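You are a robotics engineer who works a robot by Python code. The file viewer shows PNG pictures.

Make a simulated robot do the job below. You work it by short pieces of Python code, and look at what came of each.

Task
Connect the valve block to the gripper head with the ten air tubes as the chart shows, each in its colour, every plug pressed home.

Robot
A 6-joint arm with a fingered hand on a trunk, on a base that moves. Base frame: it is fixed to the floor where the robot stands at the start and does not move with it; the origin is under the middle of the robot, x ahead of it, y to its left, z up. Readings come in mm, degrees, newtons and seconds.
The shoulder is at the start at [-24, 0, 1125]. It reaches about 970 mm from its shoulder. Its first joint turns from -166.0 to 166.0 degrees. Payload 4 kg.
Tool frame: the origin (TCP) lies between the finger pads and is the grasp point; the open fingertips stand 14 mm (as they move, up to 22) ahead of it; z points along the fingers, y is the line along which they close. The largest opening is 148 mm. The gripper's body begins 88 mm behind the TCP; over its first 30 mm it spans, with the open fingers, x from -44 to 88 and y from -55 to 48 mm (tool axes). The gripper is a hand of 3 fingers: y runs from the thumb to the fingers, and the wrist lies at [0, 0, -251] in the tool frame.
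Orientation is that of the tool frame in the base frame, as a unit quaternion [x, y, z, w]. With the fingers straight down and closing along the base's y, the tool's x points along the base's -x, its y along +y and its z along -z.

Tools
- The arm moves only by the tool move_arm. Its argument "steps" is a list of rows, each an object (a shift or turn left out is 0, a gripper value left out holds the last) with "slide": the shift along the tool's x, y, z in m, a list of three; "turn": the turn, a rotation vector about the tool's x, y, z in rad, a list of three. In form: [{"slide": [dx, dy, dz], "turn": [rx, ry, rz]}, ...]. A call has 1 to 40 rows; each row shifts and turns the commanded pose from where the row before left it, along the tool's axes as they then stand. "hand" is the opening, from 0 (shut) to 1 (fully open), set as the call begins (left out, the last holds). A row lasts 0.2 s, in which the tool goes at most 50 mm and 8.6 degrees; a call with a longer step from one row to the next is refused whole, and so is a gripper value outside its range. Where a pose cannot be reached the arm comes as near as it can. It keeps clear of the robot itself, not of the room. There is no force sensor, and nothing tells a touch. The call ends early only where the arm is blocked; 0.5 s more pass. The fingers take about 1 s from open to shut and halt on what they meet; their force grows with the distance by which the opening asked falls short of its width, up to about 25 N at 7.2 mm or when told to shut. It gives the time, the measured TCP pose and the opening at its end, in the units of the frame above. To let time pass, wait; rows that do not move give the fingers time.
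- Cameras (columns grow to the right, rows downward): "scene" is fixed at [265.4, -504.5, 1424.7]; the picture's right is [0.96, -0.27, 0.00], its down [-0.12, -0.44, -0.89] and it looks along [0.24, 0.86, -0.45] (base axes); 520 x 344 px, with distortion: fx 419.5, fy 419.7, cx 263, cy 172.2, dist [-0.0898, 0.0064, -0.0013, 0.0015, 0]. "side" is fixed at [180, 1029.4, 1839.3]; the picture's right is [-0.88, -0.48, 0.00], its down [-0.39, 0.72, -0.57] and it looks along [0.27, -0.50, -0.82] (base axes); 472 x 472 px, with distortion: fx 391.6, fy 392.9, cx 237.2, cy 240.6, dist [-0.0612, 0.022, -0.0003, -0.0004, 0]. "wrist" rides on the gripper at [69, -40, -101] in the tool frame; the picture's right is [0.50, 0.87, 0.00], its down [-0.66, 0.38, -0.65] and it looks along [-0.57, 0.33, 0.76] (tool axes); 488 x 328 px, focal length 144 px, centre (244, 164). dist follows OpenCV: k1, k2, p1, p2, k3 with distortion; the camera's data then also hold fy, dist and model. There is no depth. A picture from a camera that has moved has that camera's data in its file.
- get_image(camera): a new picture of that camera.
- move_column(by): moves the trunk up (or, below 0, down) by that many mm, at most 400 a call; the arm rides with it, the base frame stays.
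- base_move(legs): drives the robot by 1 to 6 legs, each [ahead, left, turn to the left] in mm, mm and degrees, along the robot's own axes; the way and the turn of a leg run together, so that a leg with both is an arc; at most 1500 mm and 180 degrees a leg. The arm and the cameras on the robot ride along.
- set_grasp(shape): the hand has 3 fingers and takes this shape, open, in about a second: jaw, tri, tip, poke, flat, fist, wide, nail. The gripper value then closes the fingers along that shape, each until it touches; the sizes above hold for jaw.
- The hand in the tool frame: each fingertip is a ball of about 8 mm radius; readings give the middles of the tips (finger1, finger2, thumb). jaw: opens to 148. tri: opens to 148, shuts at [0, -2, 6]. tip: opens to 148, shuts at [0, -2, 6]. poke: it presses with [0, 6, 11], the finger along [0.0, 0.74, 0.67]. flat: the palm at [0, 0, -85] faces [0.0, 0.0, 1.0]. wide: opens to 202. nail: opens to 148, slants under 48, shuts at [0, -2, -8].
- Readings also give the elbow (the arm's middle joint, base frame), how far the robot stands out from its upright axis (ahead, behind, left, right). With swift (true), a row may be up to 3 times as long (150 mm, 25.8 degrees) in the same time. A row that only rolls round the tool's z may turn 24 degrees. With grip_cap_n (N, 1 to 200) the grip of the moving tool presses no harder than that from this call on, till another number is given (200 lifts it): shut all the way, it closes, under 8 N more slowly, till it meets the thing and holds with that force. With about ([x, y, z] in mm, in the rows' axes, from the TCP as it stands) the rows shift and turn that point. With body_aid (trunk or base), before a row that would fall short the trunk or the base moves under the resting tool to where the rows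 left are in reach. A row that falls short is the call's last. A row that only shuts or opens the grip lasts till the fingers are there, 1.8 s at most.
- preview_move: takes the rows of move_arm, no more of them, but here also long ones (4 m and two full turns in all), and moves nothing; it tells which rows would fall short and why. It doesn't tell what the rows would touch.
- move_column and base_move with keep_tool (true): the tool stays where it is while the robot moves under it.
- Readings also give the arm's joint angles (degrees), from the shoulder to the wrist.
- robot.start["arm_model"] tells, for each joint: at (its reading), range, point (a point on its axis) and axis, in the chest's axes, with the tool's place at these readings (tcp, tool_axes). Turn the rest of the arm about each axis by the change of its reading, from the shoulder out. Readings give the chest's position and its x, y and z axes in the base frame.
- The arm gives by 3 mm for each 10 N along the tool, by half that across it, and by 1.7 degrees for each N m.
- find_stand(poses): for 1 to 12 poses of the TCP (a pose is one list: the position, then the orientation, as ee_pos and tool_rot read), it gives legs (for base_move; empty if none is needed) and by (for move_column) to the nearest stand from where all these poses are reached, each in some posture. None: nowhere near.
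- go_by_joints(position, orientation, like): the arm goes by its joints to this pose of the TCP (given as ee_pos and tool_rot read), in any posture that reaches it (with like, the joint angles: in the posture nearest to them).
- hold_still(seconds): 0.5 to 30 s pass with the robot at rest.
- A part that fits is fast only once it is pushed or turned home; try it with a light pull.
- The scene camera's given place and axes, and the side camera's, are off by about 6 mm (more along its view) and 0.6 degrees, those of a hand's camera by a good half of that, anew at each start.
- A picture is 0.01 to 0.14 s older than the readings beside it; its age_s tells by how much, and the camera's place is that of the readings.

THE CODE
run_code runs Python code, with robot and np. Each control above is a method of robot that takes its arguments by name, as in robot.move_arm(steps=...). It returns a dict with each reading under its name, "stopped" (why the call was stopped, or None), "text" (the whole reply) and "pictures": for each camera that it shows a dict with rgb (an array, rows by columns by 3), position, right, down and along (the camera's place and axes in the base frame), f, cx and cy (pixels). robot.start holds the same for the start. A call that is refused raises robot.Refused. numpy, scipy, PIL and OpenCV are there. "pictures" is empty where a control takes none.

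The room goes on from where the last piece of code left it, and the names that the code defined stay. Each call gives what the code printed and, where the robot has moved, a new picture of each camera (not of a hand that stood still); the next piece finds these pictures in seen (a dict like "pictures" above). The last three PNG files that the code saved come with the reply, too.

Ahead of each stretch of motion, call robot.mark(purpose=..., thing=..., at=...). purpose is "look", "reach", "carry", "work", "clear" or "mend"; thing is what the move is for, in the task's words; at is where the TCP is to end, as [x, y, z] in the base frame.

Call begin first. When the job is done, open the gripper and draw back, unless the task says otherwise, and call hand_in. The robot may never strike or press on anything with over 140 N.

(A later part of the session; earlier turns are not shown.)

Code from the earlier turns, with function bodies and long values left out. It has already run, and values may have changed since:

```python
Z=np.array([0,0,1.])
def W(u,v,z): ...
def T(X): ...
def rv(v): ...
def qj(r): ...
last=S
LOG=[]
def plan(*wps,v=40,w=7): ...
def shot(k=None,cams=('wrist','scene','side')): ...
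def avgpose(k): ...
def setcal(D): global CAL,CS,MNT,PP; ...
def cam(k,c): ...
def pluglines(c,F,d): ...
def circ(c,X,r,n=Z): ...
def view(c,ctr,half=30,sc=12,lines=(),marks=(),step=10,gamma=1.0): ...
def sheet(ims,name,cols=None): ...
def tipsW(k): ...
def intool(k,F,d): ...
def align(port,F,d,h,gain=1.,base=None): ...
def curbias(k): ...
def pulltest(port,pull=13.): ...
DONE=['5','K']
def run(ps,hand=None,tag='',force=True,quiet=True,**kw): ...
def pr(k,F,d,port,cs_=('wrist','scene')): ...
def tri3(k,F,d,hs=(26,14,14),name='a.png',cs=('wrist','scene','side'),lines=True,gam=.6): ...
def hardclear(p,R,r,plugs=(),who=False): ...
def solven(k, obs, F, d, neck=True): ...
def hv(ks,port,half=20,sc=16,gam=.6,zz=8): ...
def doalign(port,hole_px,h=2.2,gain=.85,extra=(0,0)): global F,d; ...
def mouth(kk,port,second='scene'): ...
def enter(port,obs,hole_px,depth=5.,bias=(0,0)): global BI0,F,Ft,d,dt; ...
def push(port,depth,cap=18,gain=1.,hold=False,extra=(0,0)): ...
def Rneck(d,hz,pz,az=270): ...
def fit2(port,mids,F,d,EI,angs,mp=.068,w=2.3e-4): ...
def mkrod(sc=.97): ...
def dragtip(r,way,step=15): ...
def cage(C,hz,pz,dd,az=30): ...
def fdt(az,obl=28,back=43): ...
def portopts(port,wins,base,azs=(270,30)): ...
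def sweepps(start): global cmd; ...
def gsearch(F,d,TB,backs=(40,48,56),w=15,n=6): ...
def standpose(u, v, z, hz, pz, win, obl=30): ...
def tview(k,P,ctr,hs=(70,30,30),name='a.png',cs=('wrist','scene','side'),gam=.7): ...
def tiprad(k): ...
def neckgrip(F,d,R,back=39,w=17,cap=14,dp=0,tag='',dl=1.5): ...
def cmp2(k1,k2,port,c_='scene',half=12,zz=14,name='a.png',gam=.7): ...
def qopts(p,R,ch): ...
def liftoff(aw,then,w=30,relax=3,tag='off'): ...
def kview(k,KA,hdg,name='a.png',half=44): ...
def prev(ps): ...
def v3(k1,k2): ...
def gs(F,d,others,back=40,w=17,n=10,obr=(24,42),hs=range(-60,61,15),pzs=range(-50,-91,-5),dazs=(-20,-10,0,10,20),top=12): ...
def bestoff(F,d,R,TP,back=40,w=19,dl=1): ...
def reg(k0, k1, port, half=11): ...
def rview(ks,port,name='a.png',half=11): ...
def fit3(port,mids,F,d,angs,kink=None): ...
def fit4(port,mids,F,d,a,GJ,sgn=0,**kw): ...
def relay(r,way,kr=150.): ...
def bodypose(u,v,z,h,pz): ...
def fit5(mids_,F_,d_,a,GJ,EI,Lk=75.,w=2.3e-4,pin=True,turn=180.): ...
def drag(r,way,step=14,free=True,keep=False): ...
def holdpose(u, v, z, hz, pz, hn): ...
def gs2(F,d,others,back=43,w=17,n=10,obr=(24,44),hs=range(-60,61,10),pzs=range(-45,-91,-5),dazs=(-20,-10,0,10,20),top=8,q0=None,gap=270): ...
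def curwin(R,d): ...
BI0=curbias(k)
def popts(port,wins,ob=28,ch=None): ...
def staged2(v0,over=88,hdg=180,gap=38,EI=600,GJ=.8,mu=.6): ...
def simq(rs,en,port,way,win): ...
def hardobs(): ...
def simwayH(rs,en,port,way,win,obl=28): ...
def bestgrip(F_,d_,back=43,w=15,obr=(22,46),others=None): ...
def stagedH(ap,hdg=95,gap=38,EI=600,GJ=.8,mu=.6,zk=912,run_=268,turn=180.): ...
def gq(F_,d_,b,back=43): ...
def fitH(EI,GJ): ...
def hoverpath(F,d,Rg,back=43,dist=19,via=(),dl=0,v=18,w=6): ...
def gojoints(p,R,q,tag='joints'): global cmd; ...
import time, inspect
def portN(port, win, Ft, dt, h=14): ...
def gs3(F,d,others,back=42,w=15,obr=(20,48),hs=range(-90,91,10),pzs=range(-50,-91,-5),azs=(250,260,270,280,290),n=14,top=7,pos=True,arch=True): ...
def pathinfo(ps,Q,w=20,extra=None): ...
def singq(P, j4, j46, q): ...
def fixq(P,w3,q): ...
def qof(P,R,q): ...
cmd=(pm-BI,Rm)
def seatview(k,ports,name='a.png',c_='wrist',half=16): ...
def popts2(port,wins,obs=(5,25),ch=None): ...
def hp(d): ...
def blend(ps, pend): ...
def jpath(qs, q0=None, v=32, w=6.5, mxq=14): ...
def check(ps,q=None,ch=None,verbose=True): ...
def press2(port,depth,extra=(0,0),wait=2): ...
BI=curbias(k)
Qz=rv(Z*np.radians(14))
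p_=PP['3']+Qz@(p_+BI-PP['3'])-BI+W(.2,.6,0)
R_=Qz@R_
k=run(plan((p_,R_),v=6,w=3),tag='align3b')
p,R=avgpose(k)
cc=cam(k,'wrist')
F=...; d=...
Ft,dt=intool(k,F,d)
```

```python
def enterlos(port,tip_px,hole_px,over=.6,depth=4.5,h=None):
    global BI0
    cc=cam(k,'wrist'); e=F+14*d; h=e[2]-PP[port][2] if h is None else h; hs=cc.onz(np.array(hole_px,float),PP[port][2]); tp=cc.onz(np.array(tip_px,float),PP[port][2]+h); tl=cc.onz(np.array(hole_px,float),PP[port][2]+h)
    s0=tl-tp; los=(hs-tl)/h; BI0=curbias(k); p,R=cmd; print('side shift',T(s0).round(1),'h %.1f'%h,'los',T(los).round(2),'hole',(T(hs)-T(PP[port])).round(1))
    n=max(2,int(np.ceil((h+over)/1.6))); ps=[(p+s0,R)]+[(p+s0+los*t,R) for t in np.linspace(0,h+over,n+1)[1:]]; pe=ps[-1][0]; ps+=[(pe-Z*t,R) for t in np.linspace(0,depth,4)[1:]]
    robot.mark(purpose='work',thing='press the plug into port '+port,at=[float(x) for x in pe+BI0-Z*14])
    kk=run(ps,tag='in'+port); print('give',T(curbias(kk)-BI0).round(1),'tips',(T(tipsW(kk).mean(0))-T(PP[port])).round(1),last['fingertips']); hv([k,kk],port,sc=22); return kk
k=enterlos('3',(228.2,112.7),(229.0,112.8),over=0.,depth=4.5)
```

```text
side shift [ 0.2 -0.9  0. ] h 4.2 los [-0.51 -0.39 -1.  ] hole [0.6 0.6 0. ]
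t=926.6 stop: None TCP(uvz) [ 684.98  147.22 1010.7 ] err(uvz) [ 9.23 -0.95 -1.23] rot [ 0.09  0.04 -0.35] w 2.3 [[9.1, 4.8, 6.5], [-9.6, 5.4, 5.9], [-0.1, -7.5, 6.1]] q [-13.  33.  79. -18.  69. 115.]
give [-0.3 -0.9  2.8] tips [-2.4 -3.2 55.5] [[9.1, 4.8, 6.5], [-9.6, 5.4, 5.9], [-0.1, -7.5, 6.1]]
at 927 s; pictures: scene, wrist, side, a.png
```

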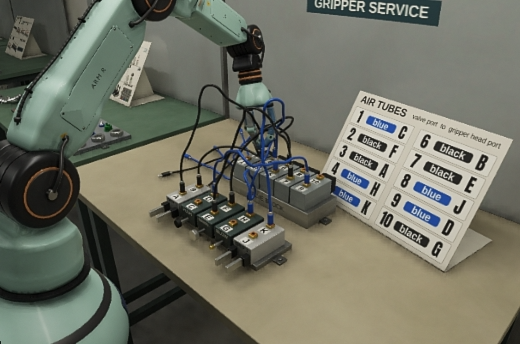

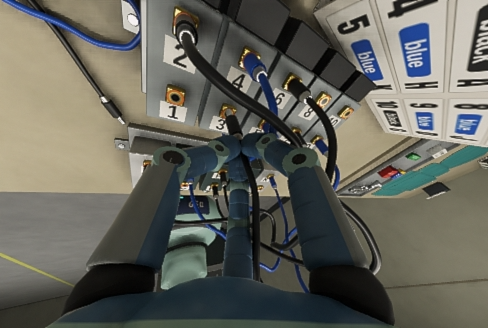

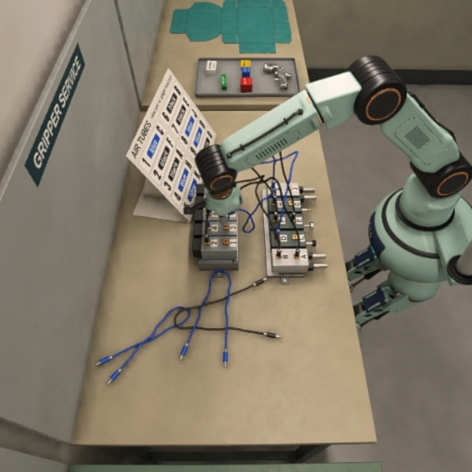

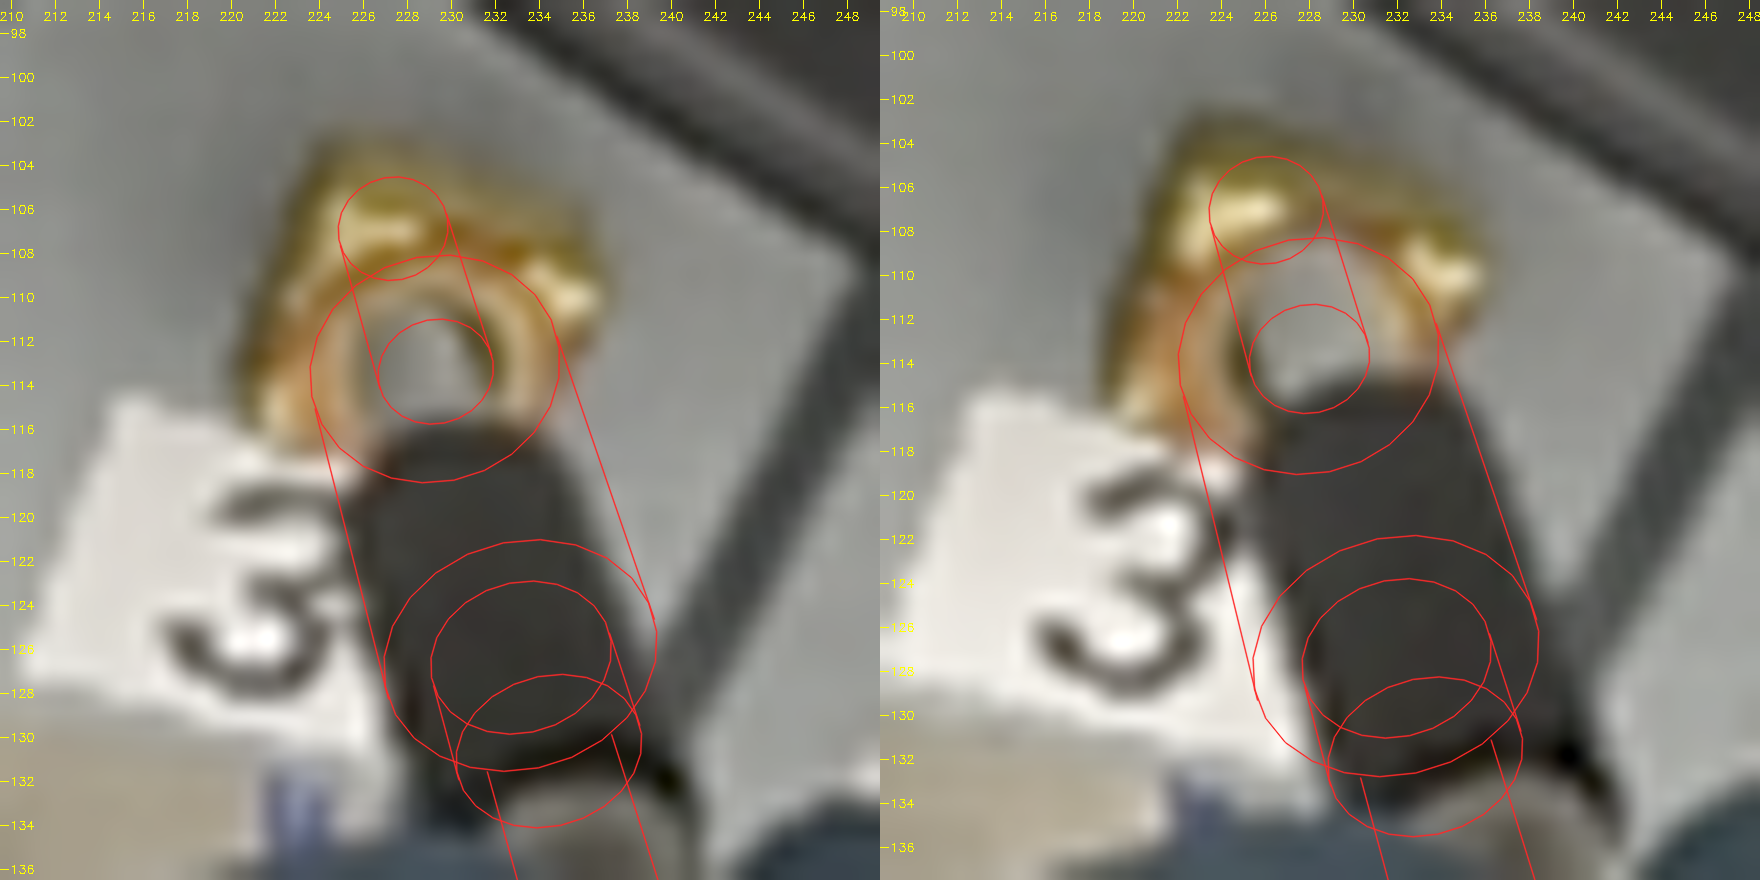

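```python
robot.mark(purpose='mend',thing='plug that landed on the rim of port 3',at=[float(x) for x in cmd[0]+BI+Z*5])
p,R=cmd; k0=k; k=run([(p+Z*t,R) for t in (3,5.8)],tag='up3c'); print('give',T(curbias(k)-BI0).round(1),(T(tipsW(k).mean(0))-T(PP['3'])).round(1),last['fingertips']); p,R=avgpose(k); F,d=p+R@Ft,R@dt; mouth(k,'3')
```

```text
t=927.3 stop: None TCP(uvz) [ 684.61  148.   1013.5 ] err(uvz) [ 8.86 -0.17 -4.23] rot [ 0.13  0.17 -0.26] w 2.5 [[9.9, 5.5, 6.4], [-10.1, 5.1, 7.1], [-0.1, -7.5, 6.1]] q [-13.  32.  79. -18.  69. 115.]
give [-0.5 -0.6 -0.6] [-2.6 -3.1 57.6] [[9.9, 5.5, 6.4], [-10.1, 5.1, 7.1], [-0.1, -7.5, 6.1]]
wrist {'tip': (228.3, 112.7), 'front': (230.7, 120.7), 'rear': (235.6, 136.8), 'end': (237.2, 142.1)} hole [228.  112.4]
scene {'tip': (260.8, 162.4), 'front': (260.7, 157.7), 'rear': (260.6, 149.4), 'end': (260.6, 147.0)} hole [260.7 162.7]
at 927 s; pictures: scene, wrist, side, a.png
```

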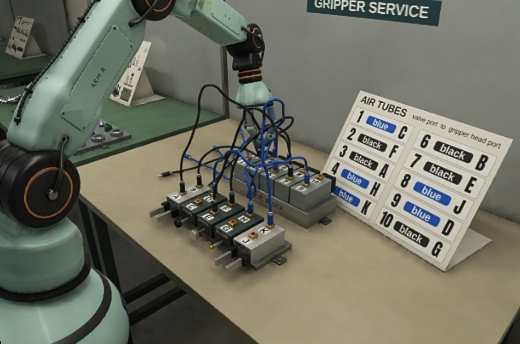

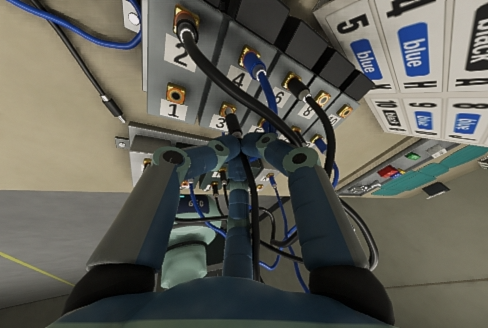

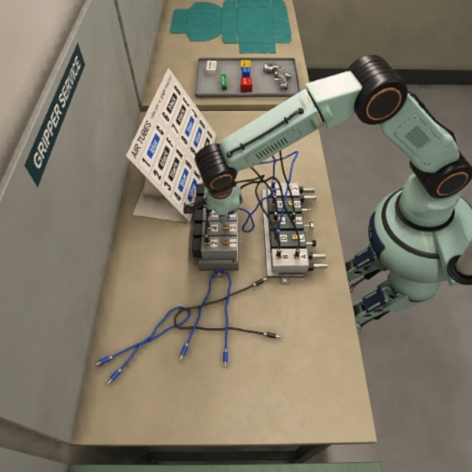

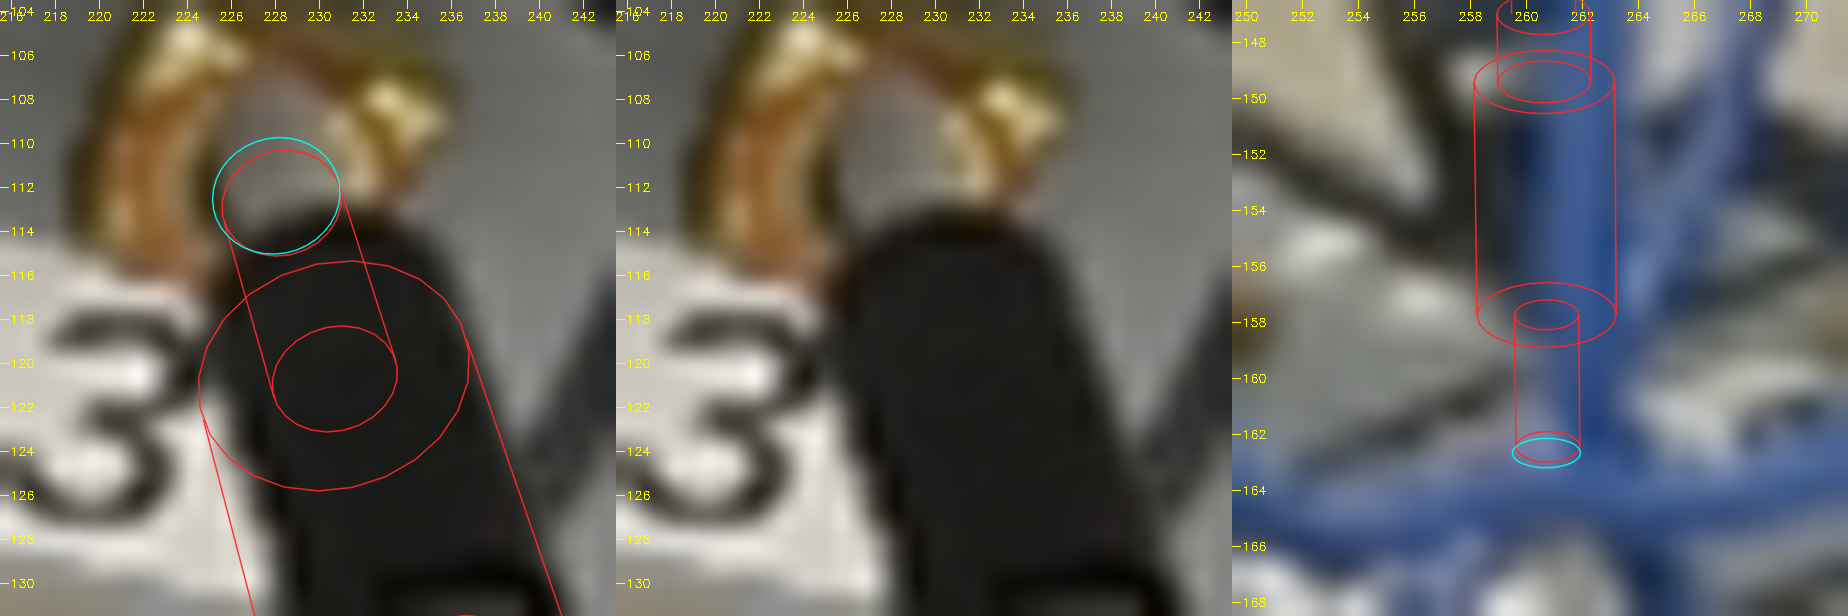

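```python
p,R=cmd; k0=k; k=run([(p+Z*t+W(.25,.3,0)*t,R) for t in (3,5,5,5)],hand=0,tag='firm3',grip_cap_n=14); print('give',T(curbias(k)-BI0).round(1),(T(tipsW(k).mean(0))-T(PP['3'])).round(1),last['fingertips']); p,R=avgpose(k); F,d=p+R@Ft,R@dt; tri3(k,F,d,hs=(20,12,10)); pr(k,F,d,'3')
```

```text
t=928.2 stop: None TCP(uvz) [ 685.68  148.89 1019.  ] err(uvz) [ 8.68 -0.78 -3.73] rot [ 0.13  0.17 -0.26] w 2.5 [[7.6, 2.8, 6.2], [-9.0, 3.6, 6.0], [0.2, -8.2, 5.6]] q [-13.  32.  79. -18.  70. 115.]
give [-0.2 -1.2  0.1] [-1.2 -0.5 63.4] [[7.6, 2.8, 6.2], [-9.0, 3.6, 6.0], [0.2, -8.2, 5.6]]
wrist {'tip': (228.3, 112.7), 'front': (230.7, 120.7), 'rear': (235.6, 136.8), 'end': (237.2, 142.1)}
scene {'tip': (260.9, 160.2), 'front': (260.9, 155.5), 'rear': (260.8, 147.1), 'end': (260.8, 144.7)}
side {'tip': (224.7, 225.0), 'front': (224.7, 221.8), 'rear': (224.8, 216.2), 'end': (224.9, 214.6)}
wrist {'tip': (228.3, 112.7), 'front': (230.7, 120.7), 'rear': (235.6, 136.8), 'end': (237.2, 142.1)} hole [227.5 111. ]
scene {'tip': (260.9, 160.2), 'front': (260.9, 155.5), 'rear': (260.8, 147.1), 'end': (260.8, 144.7)} hole [260.7 162.7]
at 928 s; pictures: scene, wrist, side, a.png
```

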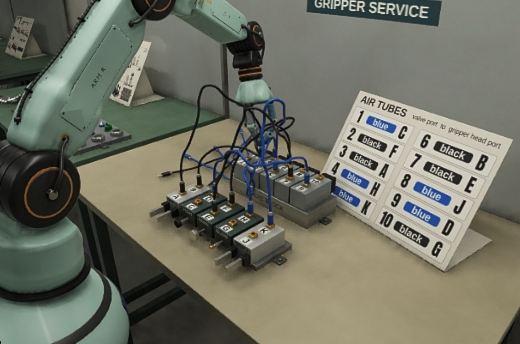

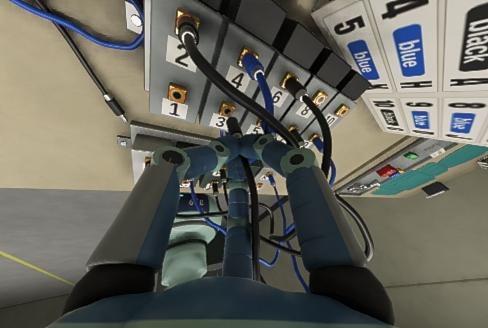

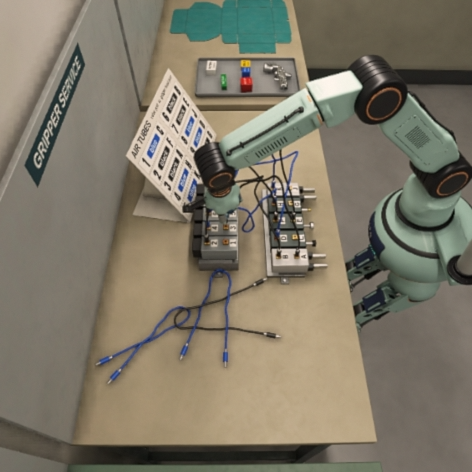

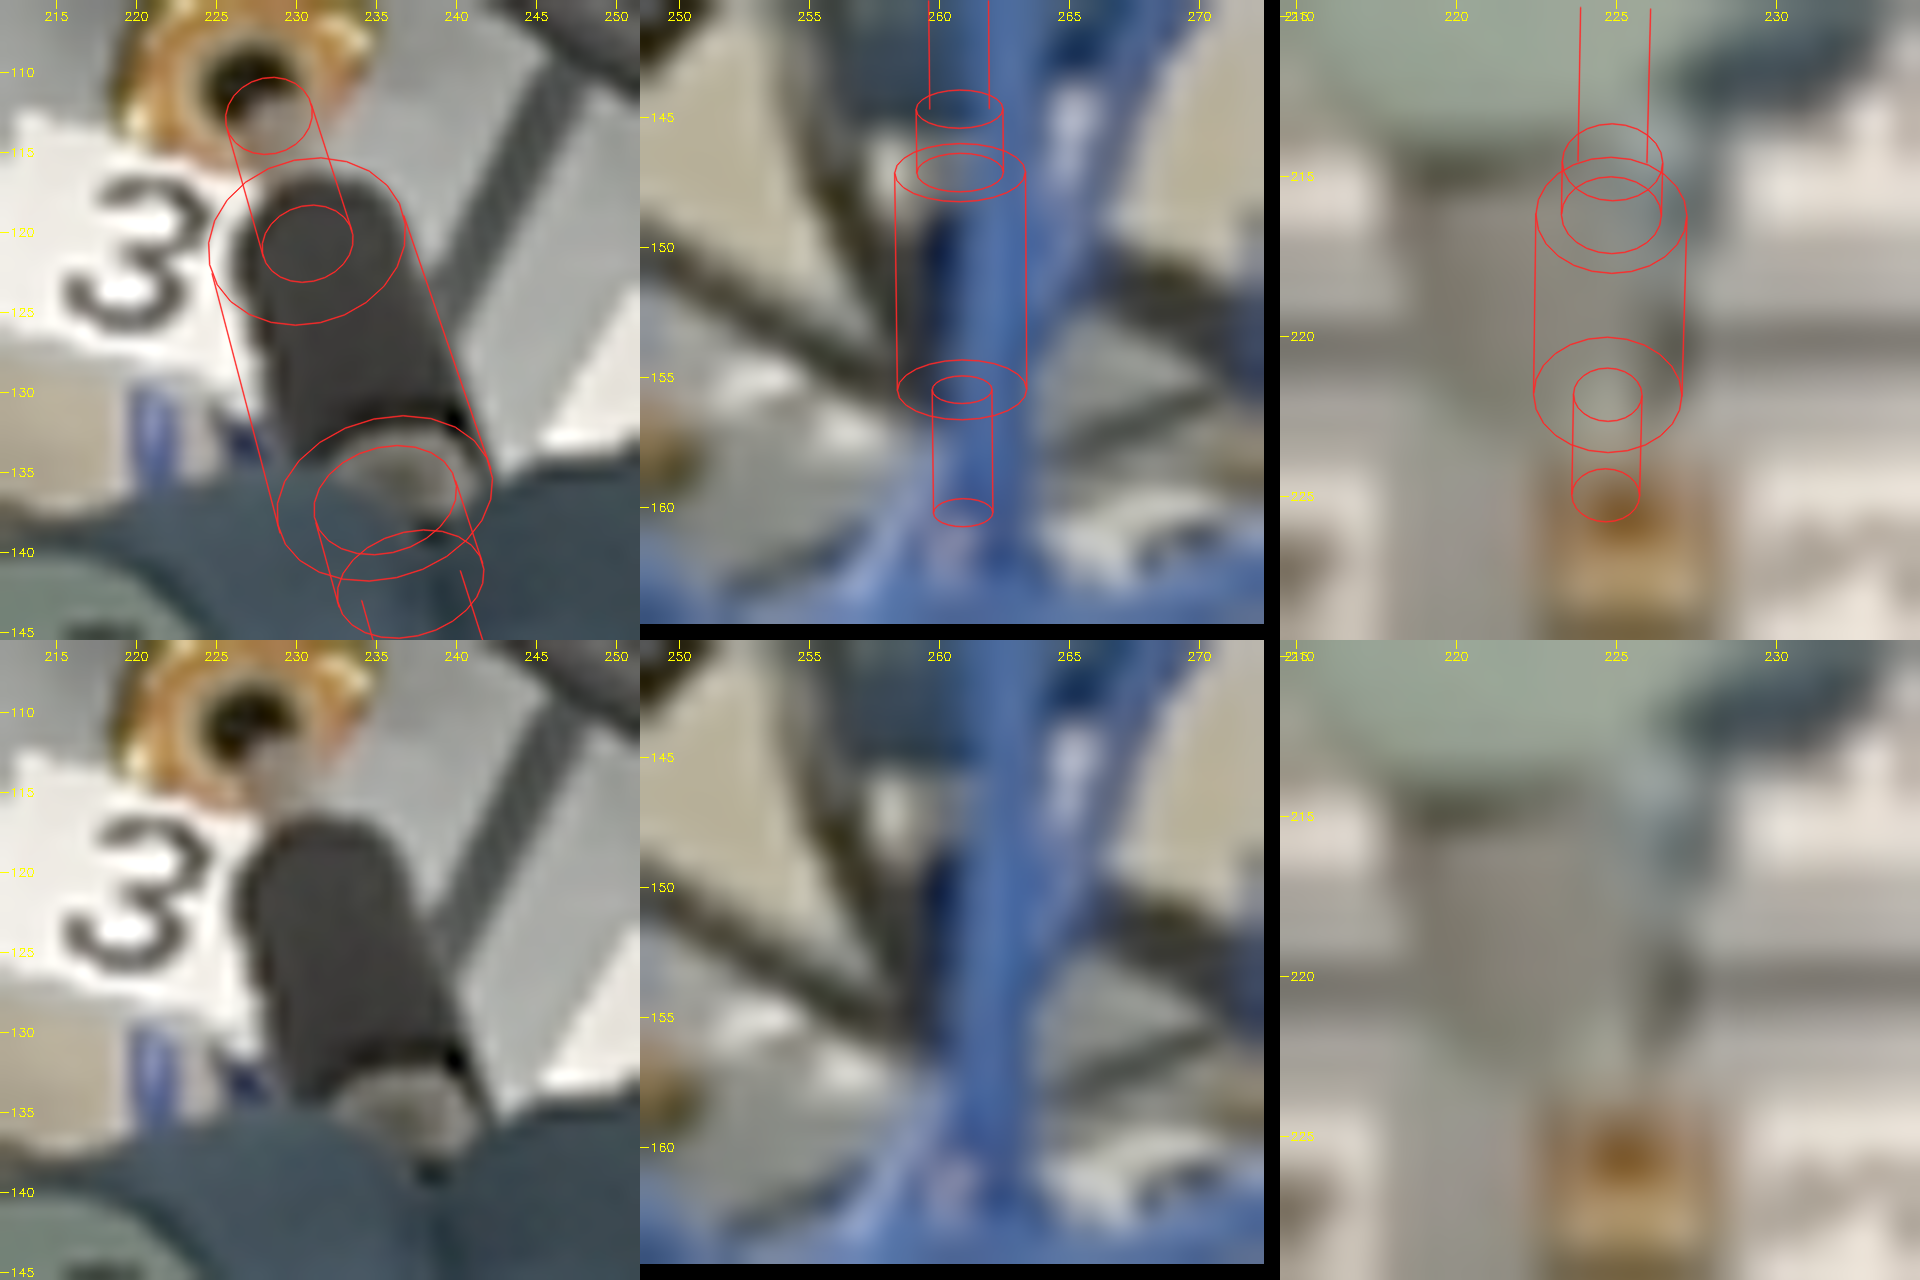

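```python
F,d=solven(k,[('wrist','tip',(229.4,113.8)),('wrist','front',(231.6,121.6)),('wrist','rear',(236.1,137.0)),('scene','rear',(260.9,147.8),.8),('scene','front',(261.0,156.0),.8)],F,d); Ft,dt=intool(k,F,d); print(T(F+14*d)-T(PP['3']),T(d))
k=doalign('3',(227.0,110.5),h=1.6,gain=.6)
```

```text
res [ 0.1  0.1  0.  -0.2 -0.2  0.  -0.1 -0.3  0.   0.1 -0.4  0.5  0. ] back 43.9
in tool F [  2.73 -12.47  48.05] d [ 0.06 -0.3   0.95] a' 72 az -78
[ 0.28 -1.25  5.55] [ 0.02  0.01 -1.  ]
hole [0.4 0.8 0. ]
t=928.8 stop: None TCP(uvz) [ 687.23  150.42 1015.  ] err(uvz) [ 9.31 -1.35 -3.89] rot [-0.01 -0.26 -0.38] w 2.5 [[7.6, 2.8, 6.2], [-9.0, 3.6, 6.0], [0.2, -8.2, 5.6]] q [-13.  33.  78. -18.  71. 115.]
tip [ 1.4 -0.1  1.4] [ 0.02  0.   -1.  ]
wrist {'tip': (229.4, 113.9), 'front': (231.6, 121.5), 'rear': (236.0, 137.0), 'end': (237.4, 142.1)} hole [228.7 114.2]
scene {'tip': (261.1, 162.0), 'front': (261.0, 157.2), 'rear': (260.9, 148.7), 'end': (260.8, 146.2)} hole [260.7 162.7]
at 929 s; pictures: scene, wrist, side, a.png
```

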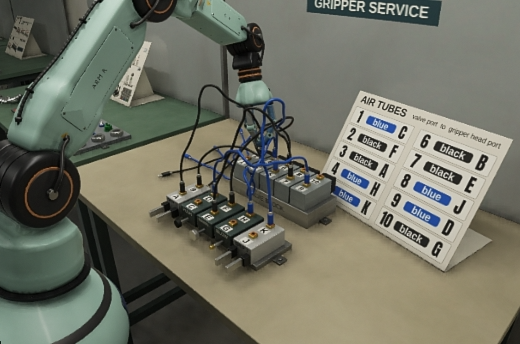

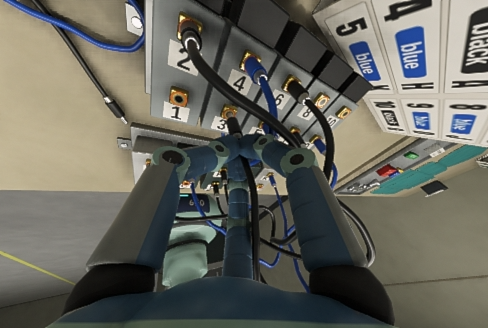

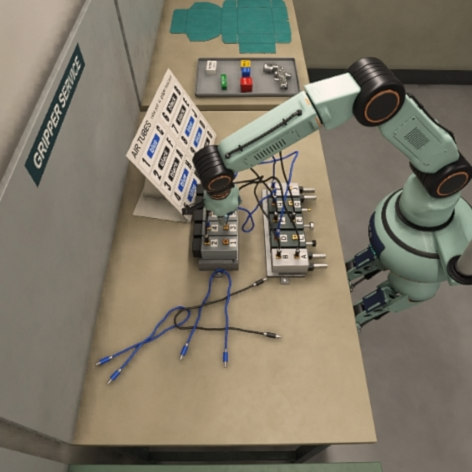

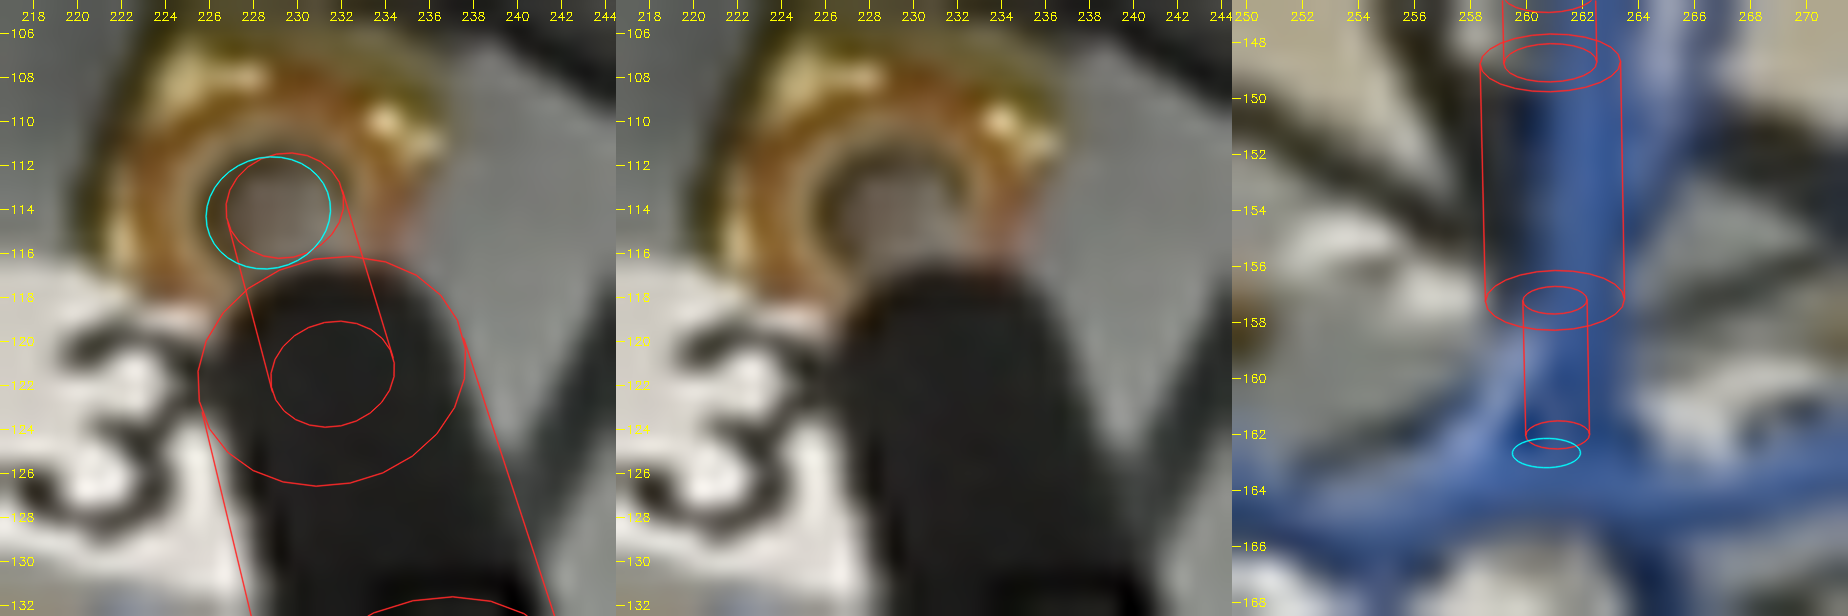

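```python
k=enter('3',[('wrist','tip',(229.4,114.3)),('wrist','front',(231.6,121.7)),('wrist','rear',(236.0,137.0)),('scene','rear',(260.9,148.7),.8),('scene','front',(261.0,157.2),.8)],(228.7,113.8),depth=5.,bias=(.2,0))
```

```text
res [ 0.1 -0.1 -0.   0.1 -0.2 -0.  -0.1 -0.1 -0.  -0.  -0.5  0.3 -0. ] back 43.7
in tool F [  2.51 -12.38  47.98] d [ 0.05 -0.29  0.96] a' 73 az -80
hole [0.5 0.2 0. ] shift [-0.5  0.4  0. ] h 1.5 [ 0.   -0.01 -1.  ]
t=929.8 stop: None TCP(uvz) [ 684.81  151.21 1010.  ] err(uvz) [ 7.34 -0.93 -2.35] rot [-0.09  0.25 -0.34] w 2.3 [[7.6, 2.8, 6.2], [-9.0, 3.6, 6.0], [0.2, -8.2, 5.6]] q [-13.  34.  78. -18.  71. 115.]
give [-1.6  0.3  1.6]
at 930 s; pictures: scene, wrist, side, a.png
```

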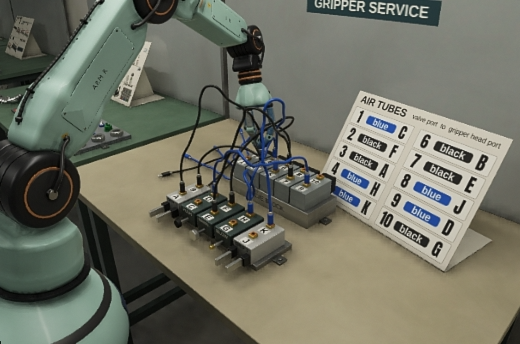

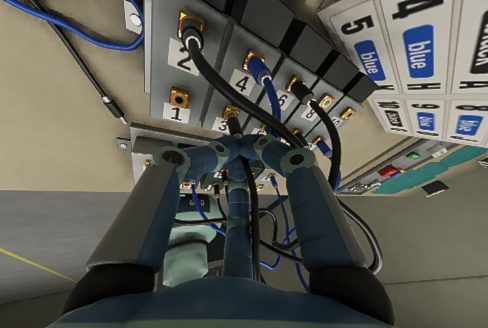

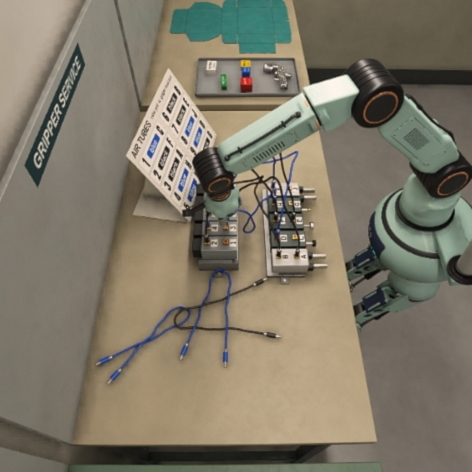

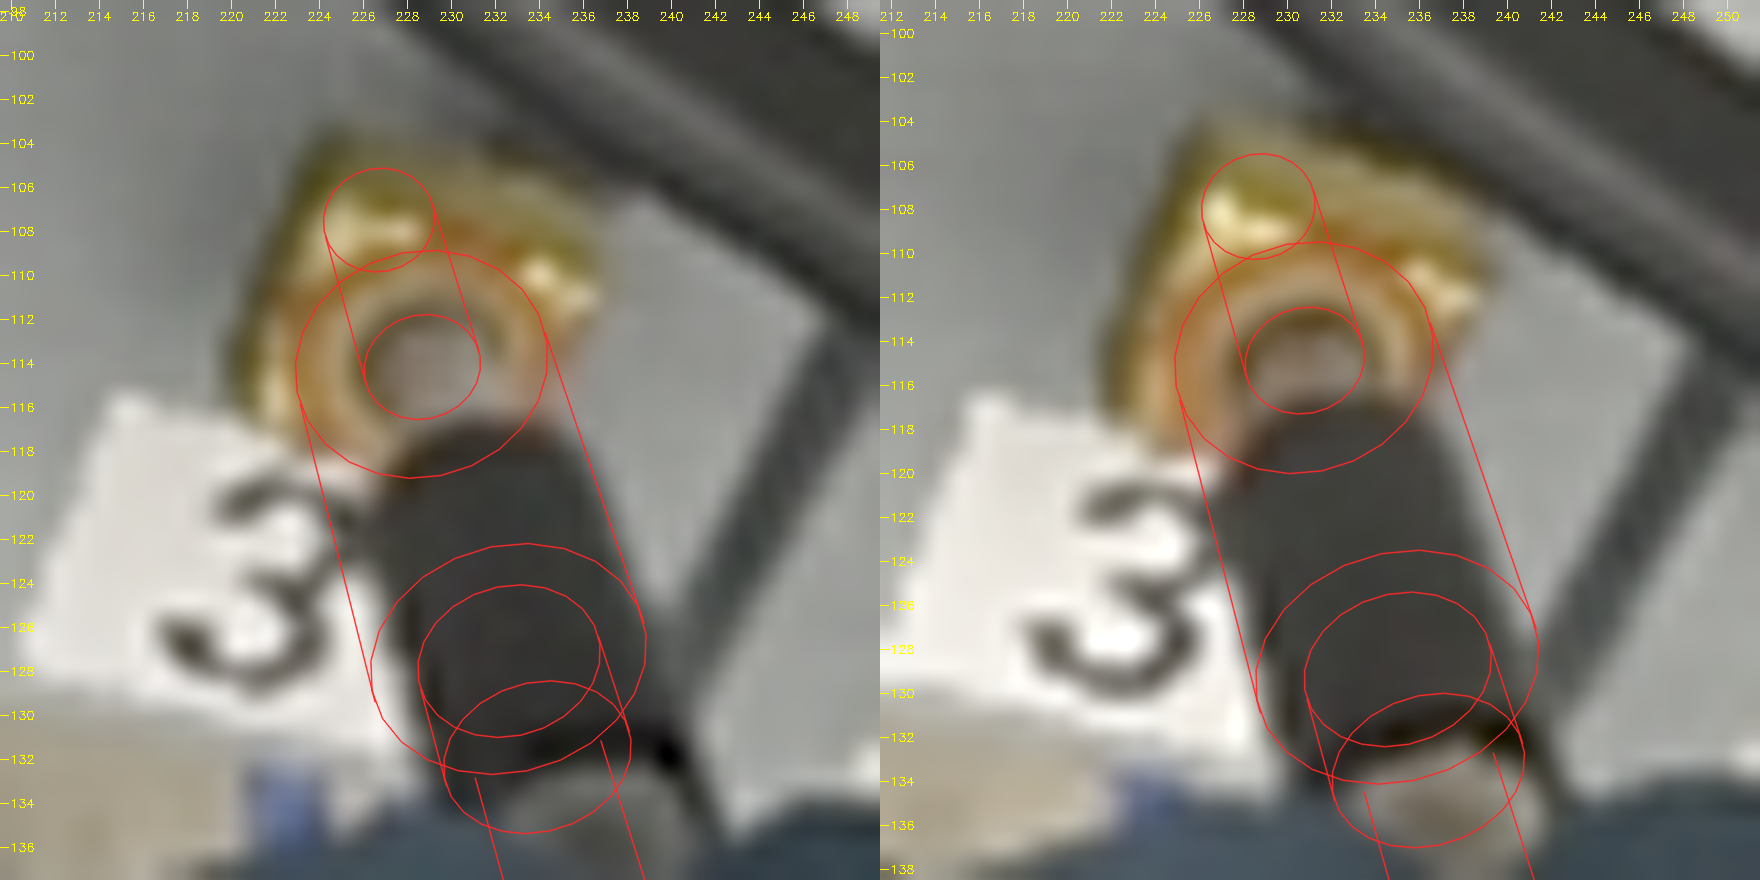

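```python
print((T(tipsW(k).mean(0))-T(PP['3'])).round(1)); k=push('3',10,gain=.7,cap=16,extra=(.3,.3))
```

```text
[-1.8  1.8 54.3]
t=930.9 stop: None TCP(uvz) [ 686.96  150.35 1001.7 ] err(uvz) [ 7.9  -0.85 -0.65] rot [-0.06 -0.01 -0.42] w 2.1 [[7.0, 4.2, 5.8], [-8.9, 5.7, 5.9], [0.1, -7.0, 5.6]] q [-13.  34.  78. -18.  70. 116.]
give [-1.2 -0.1  4.2] [[7.0, 4.2, 5.8], [-8.9, 5.7, 5.9], [0.1, -7.0, 5.6]] tips [-0.2 -1.  47.5]
at 931 s; pictures: scene, wrist, side, a.png
```

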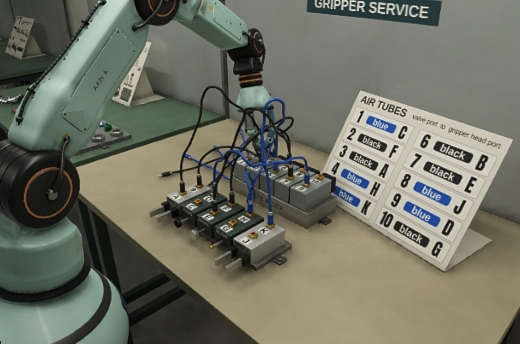

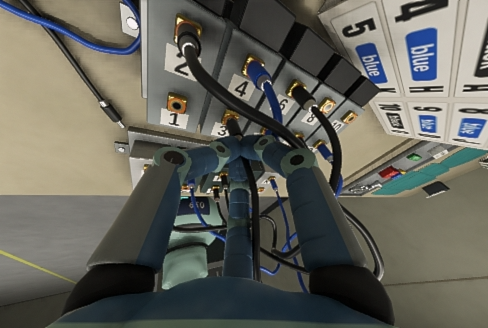

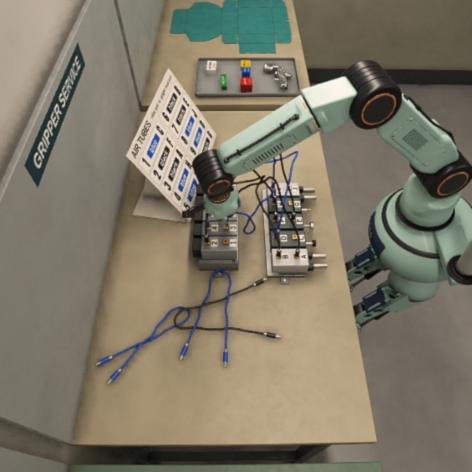

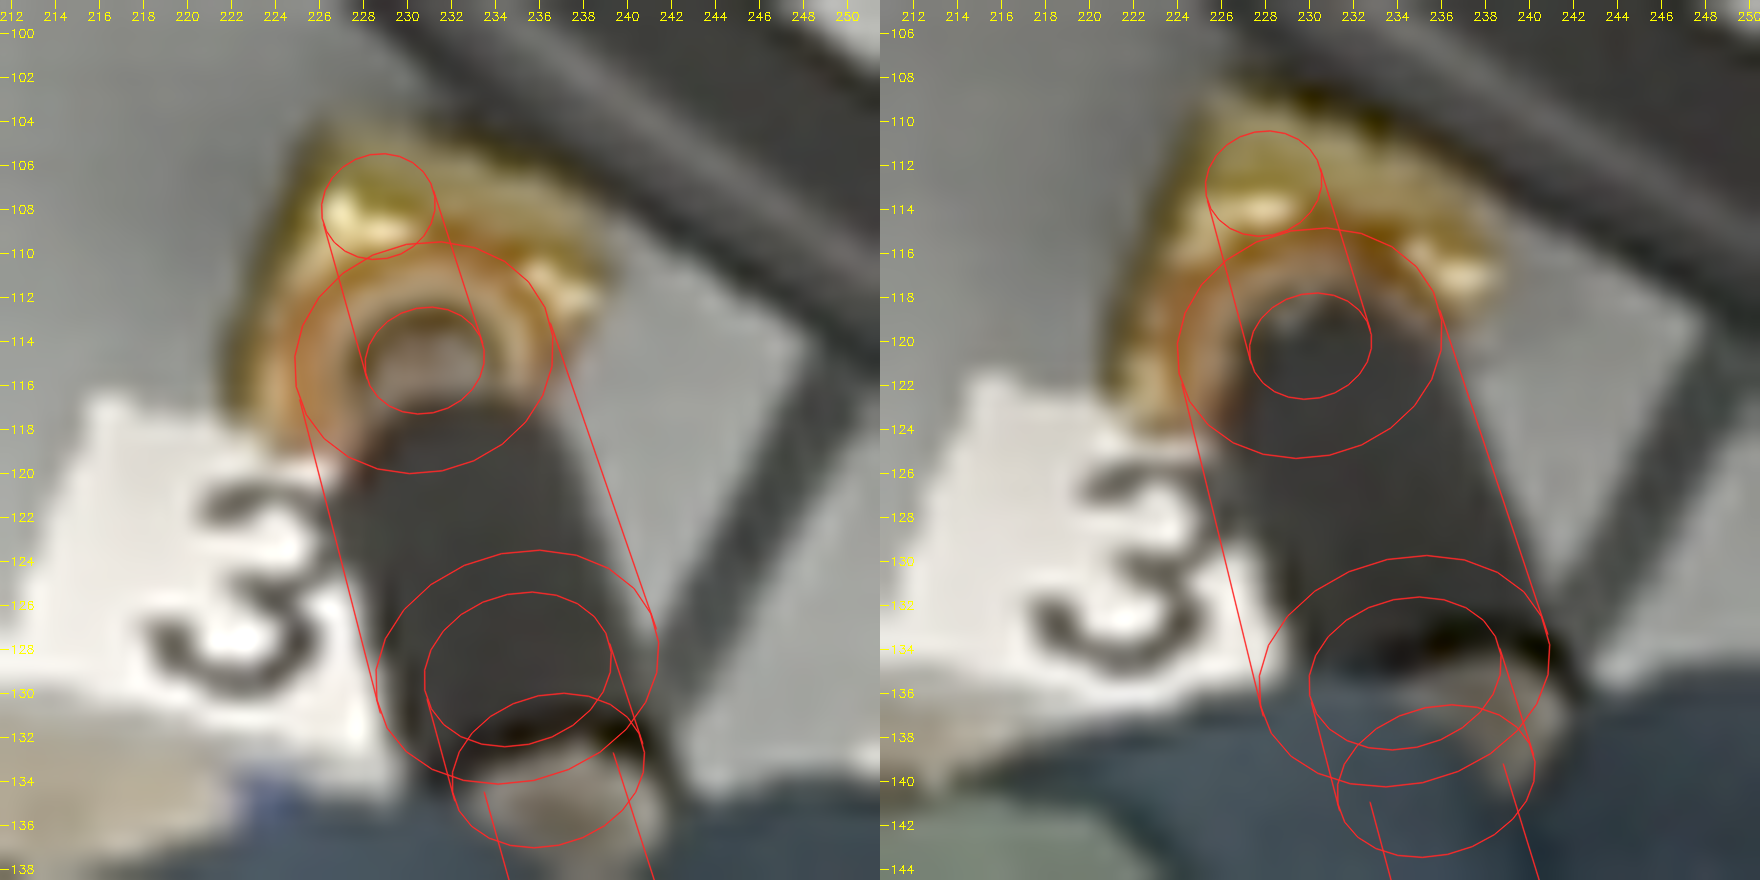

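```python
k=press2('3',14,extra=(.4,1.2),wait=0)
```

```text
t=932.4 stop: None TCP(uvz) [689.05 151.81 993.7 ] err(uvz) [ 9.59 -0.59  5.35] rot [-0.21 -0.1  -0.51] w 3.7 [[6.5, 4.5, 5.2], [-8.6, 6.2, 5.1], [0.1, -5.5, 3.6]] q [-13.  35.  78. -19.  69. 116.]
give [-0.2  0.3  9.4] [[6.5, 4.5, 5.2], [-8.6, 6.2, 5.1], [0.1, -5.5, 3.6]] tips [ 1.2  0.2 40.1]
at 932 s; pictures: scene, wrist, side, a.png
```

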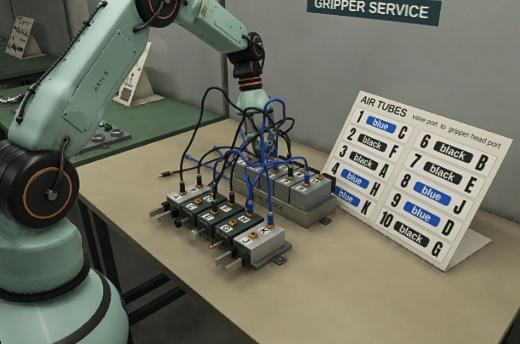

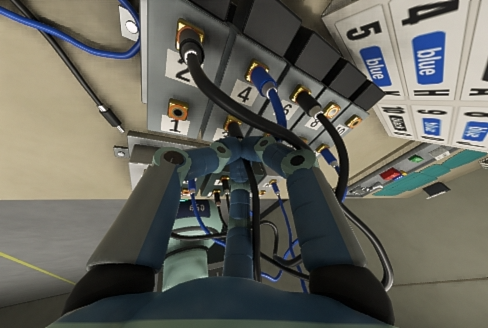

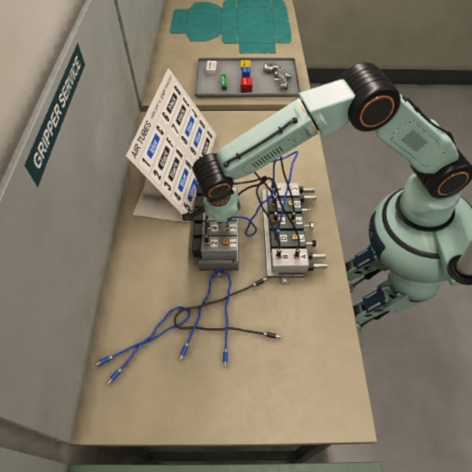

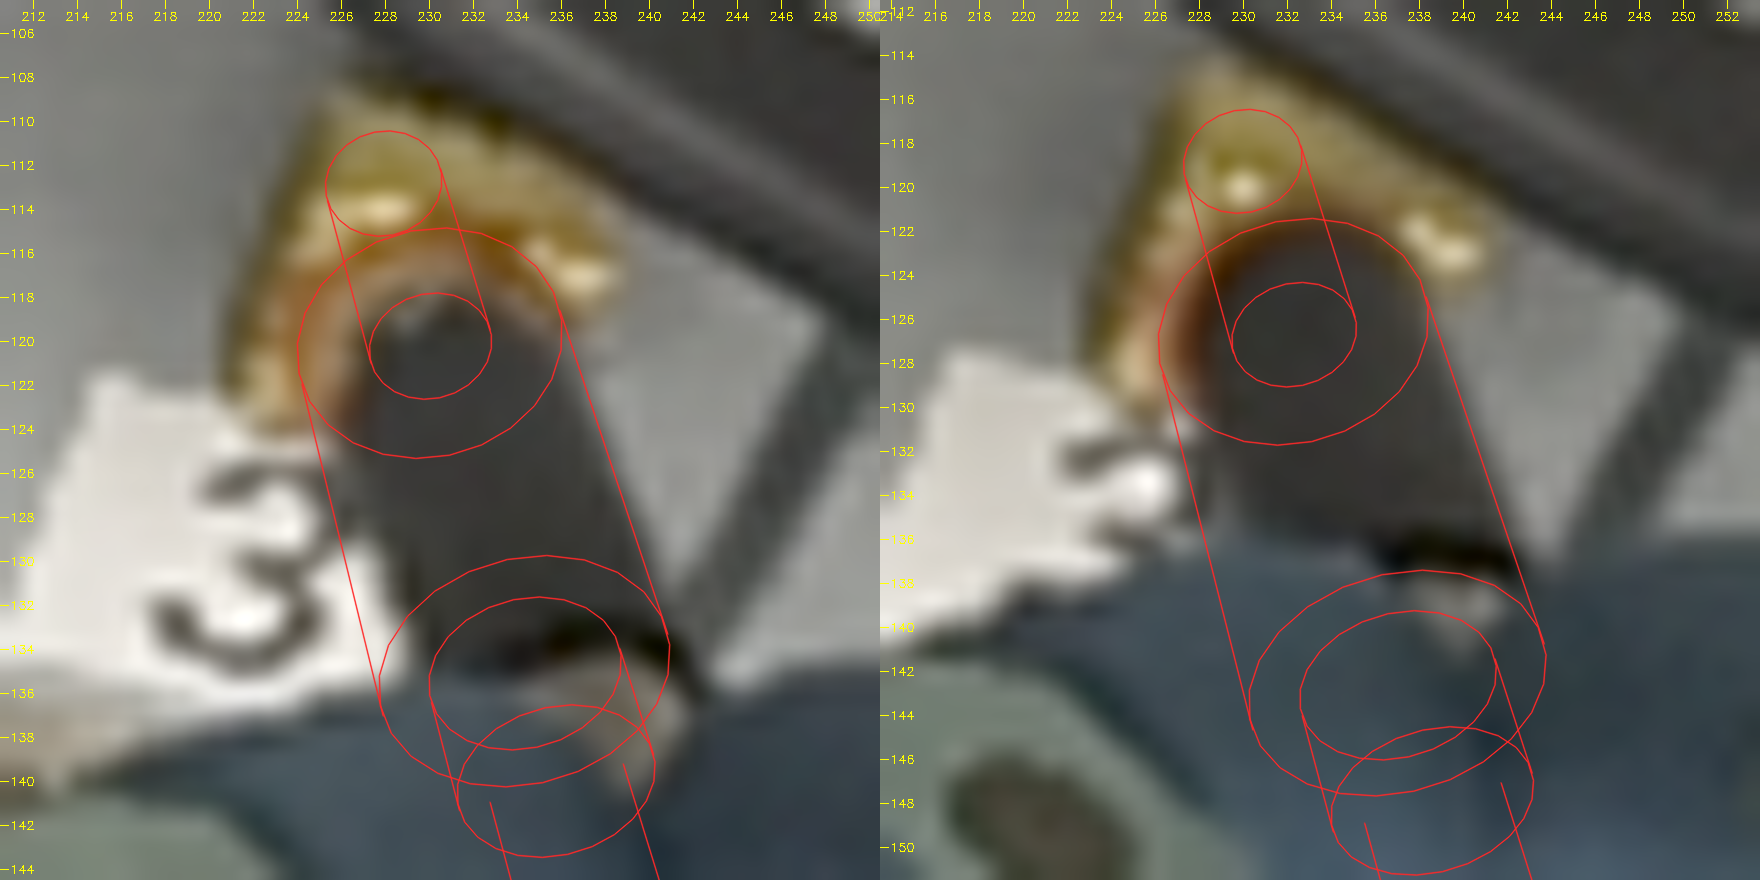

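```python
print(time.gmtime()[3:5],LOG[-1].get('tag'),T(curbias(k)-BI0).round(1))
k0=k; k=pulltest('3',16.5); print(last['fingertips'],'tips',(T(tipsW(k).mean(0))-T(PP['3'])).round(1)); hv([k0,k],'3',sc=22)
```

```text
(13, 28) press3 [-0.2  0.3  9.4]
t=933.5 stop: None TCP(uvz) [688.35 152.21 999.9 ] err(uvz) [ 8.89 -0.19 -4.95] rot [-0.07  0.35 -0.47] w 3.3 [[6.4, 4.0, 5.6], [-9.0, 4.4, 4.8], [-0.5, -7.5, 5.2]] q [-13.  35.  78. -18.  70. 116.]
pull give [-0.5  0.3 -1.6]
[[6.4, 4.0, 5.6], [-9.0, 4.4, 4.8], [-0.5, -7.5, 5.2]] tips [ 0.6  1.4 44.6]
at 933 s; pictures: scene, wrist, side, a.png
```

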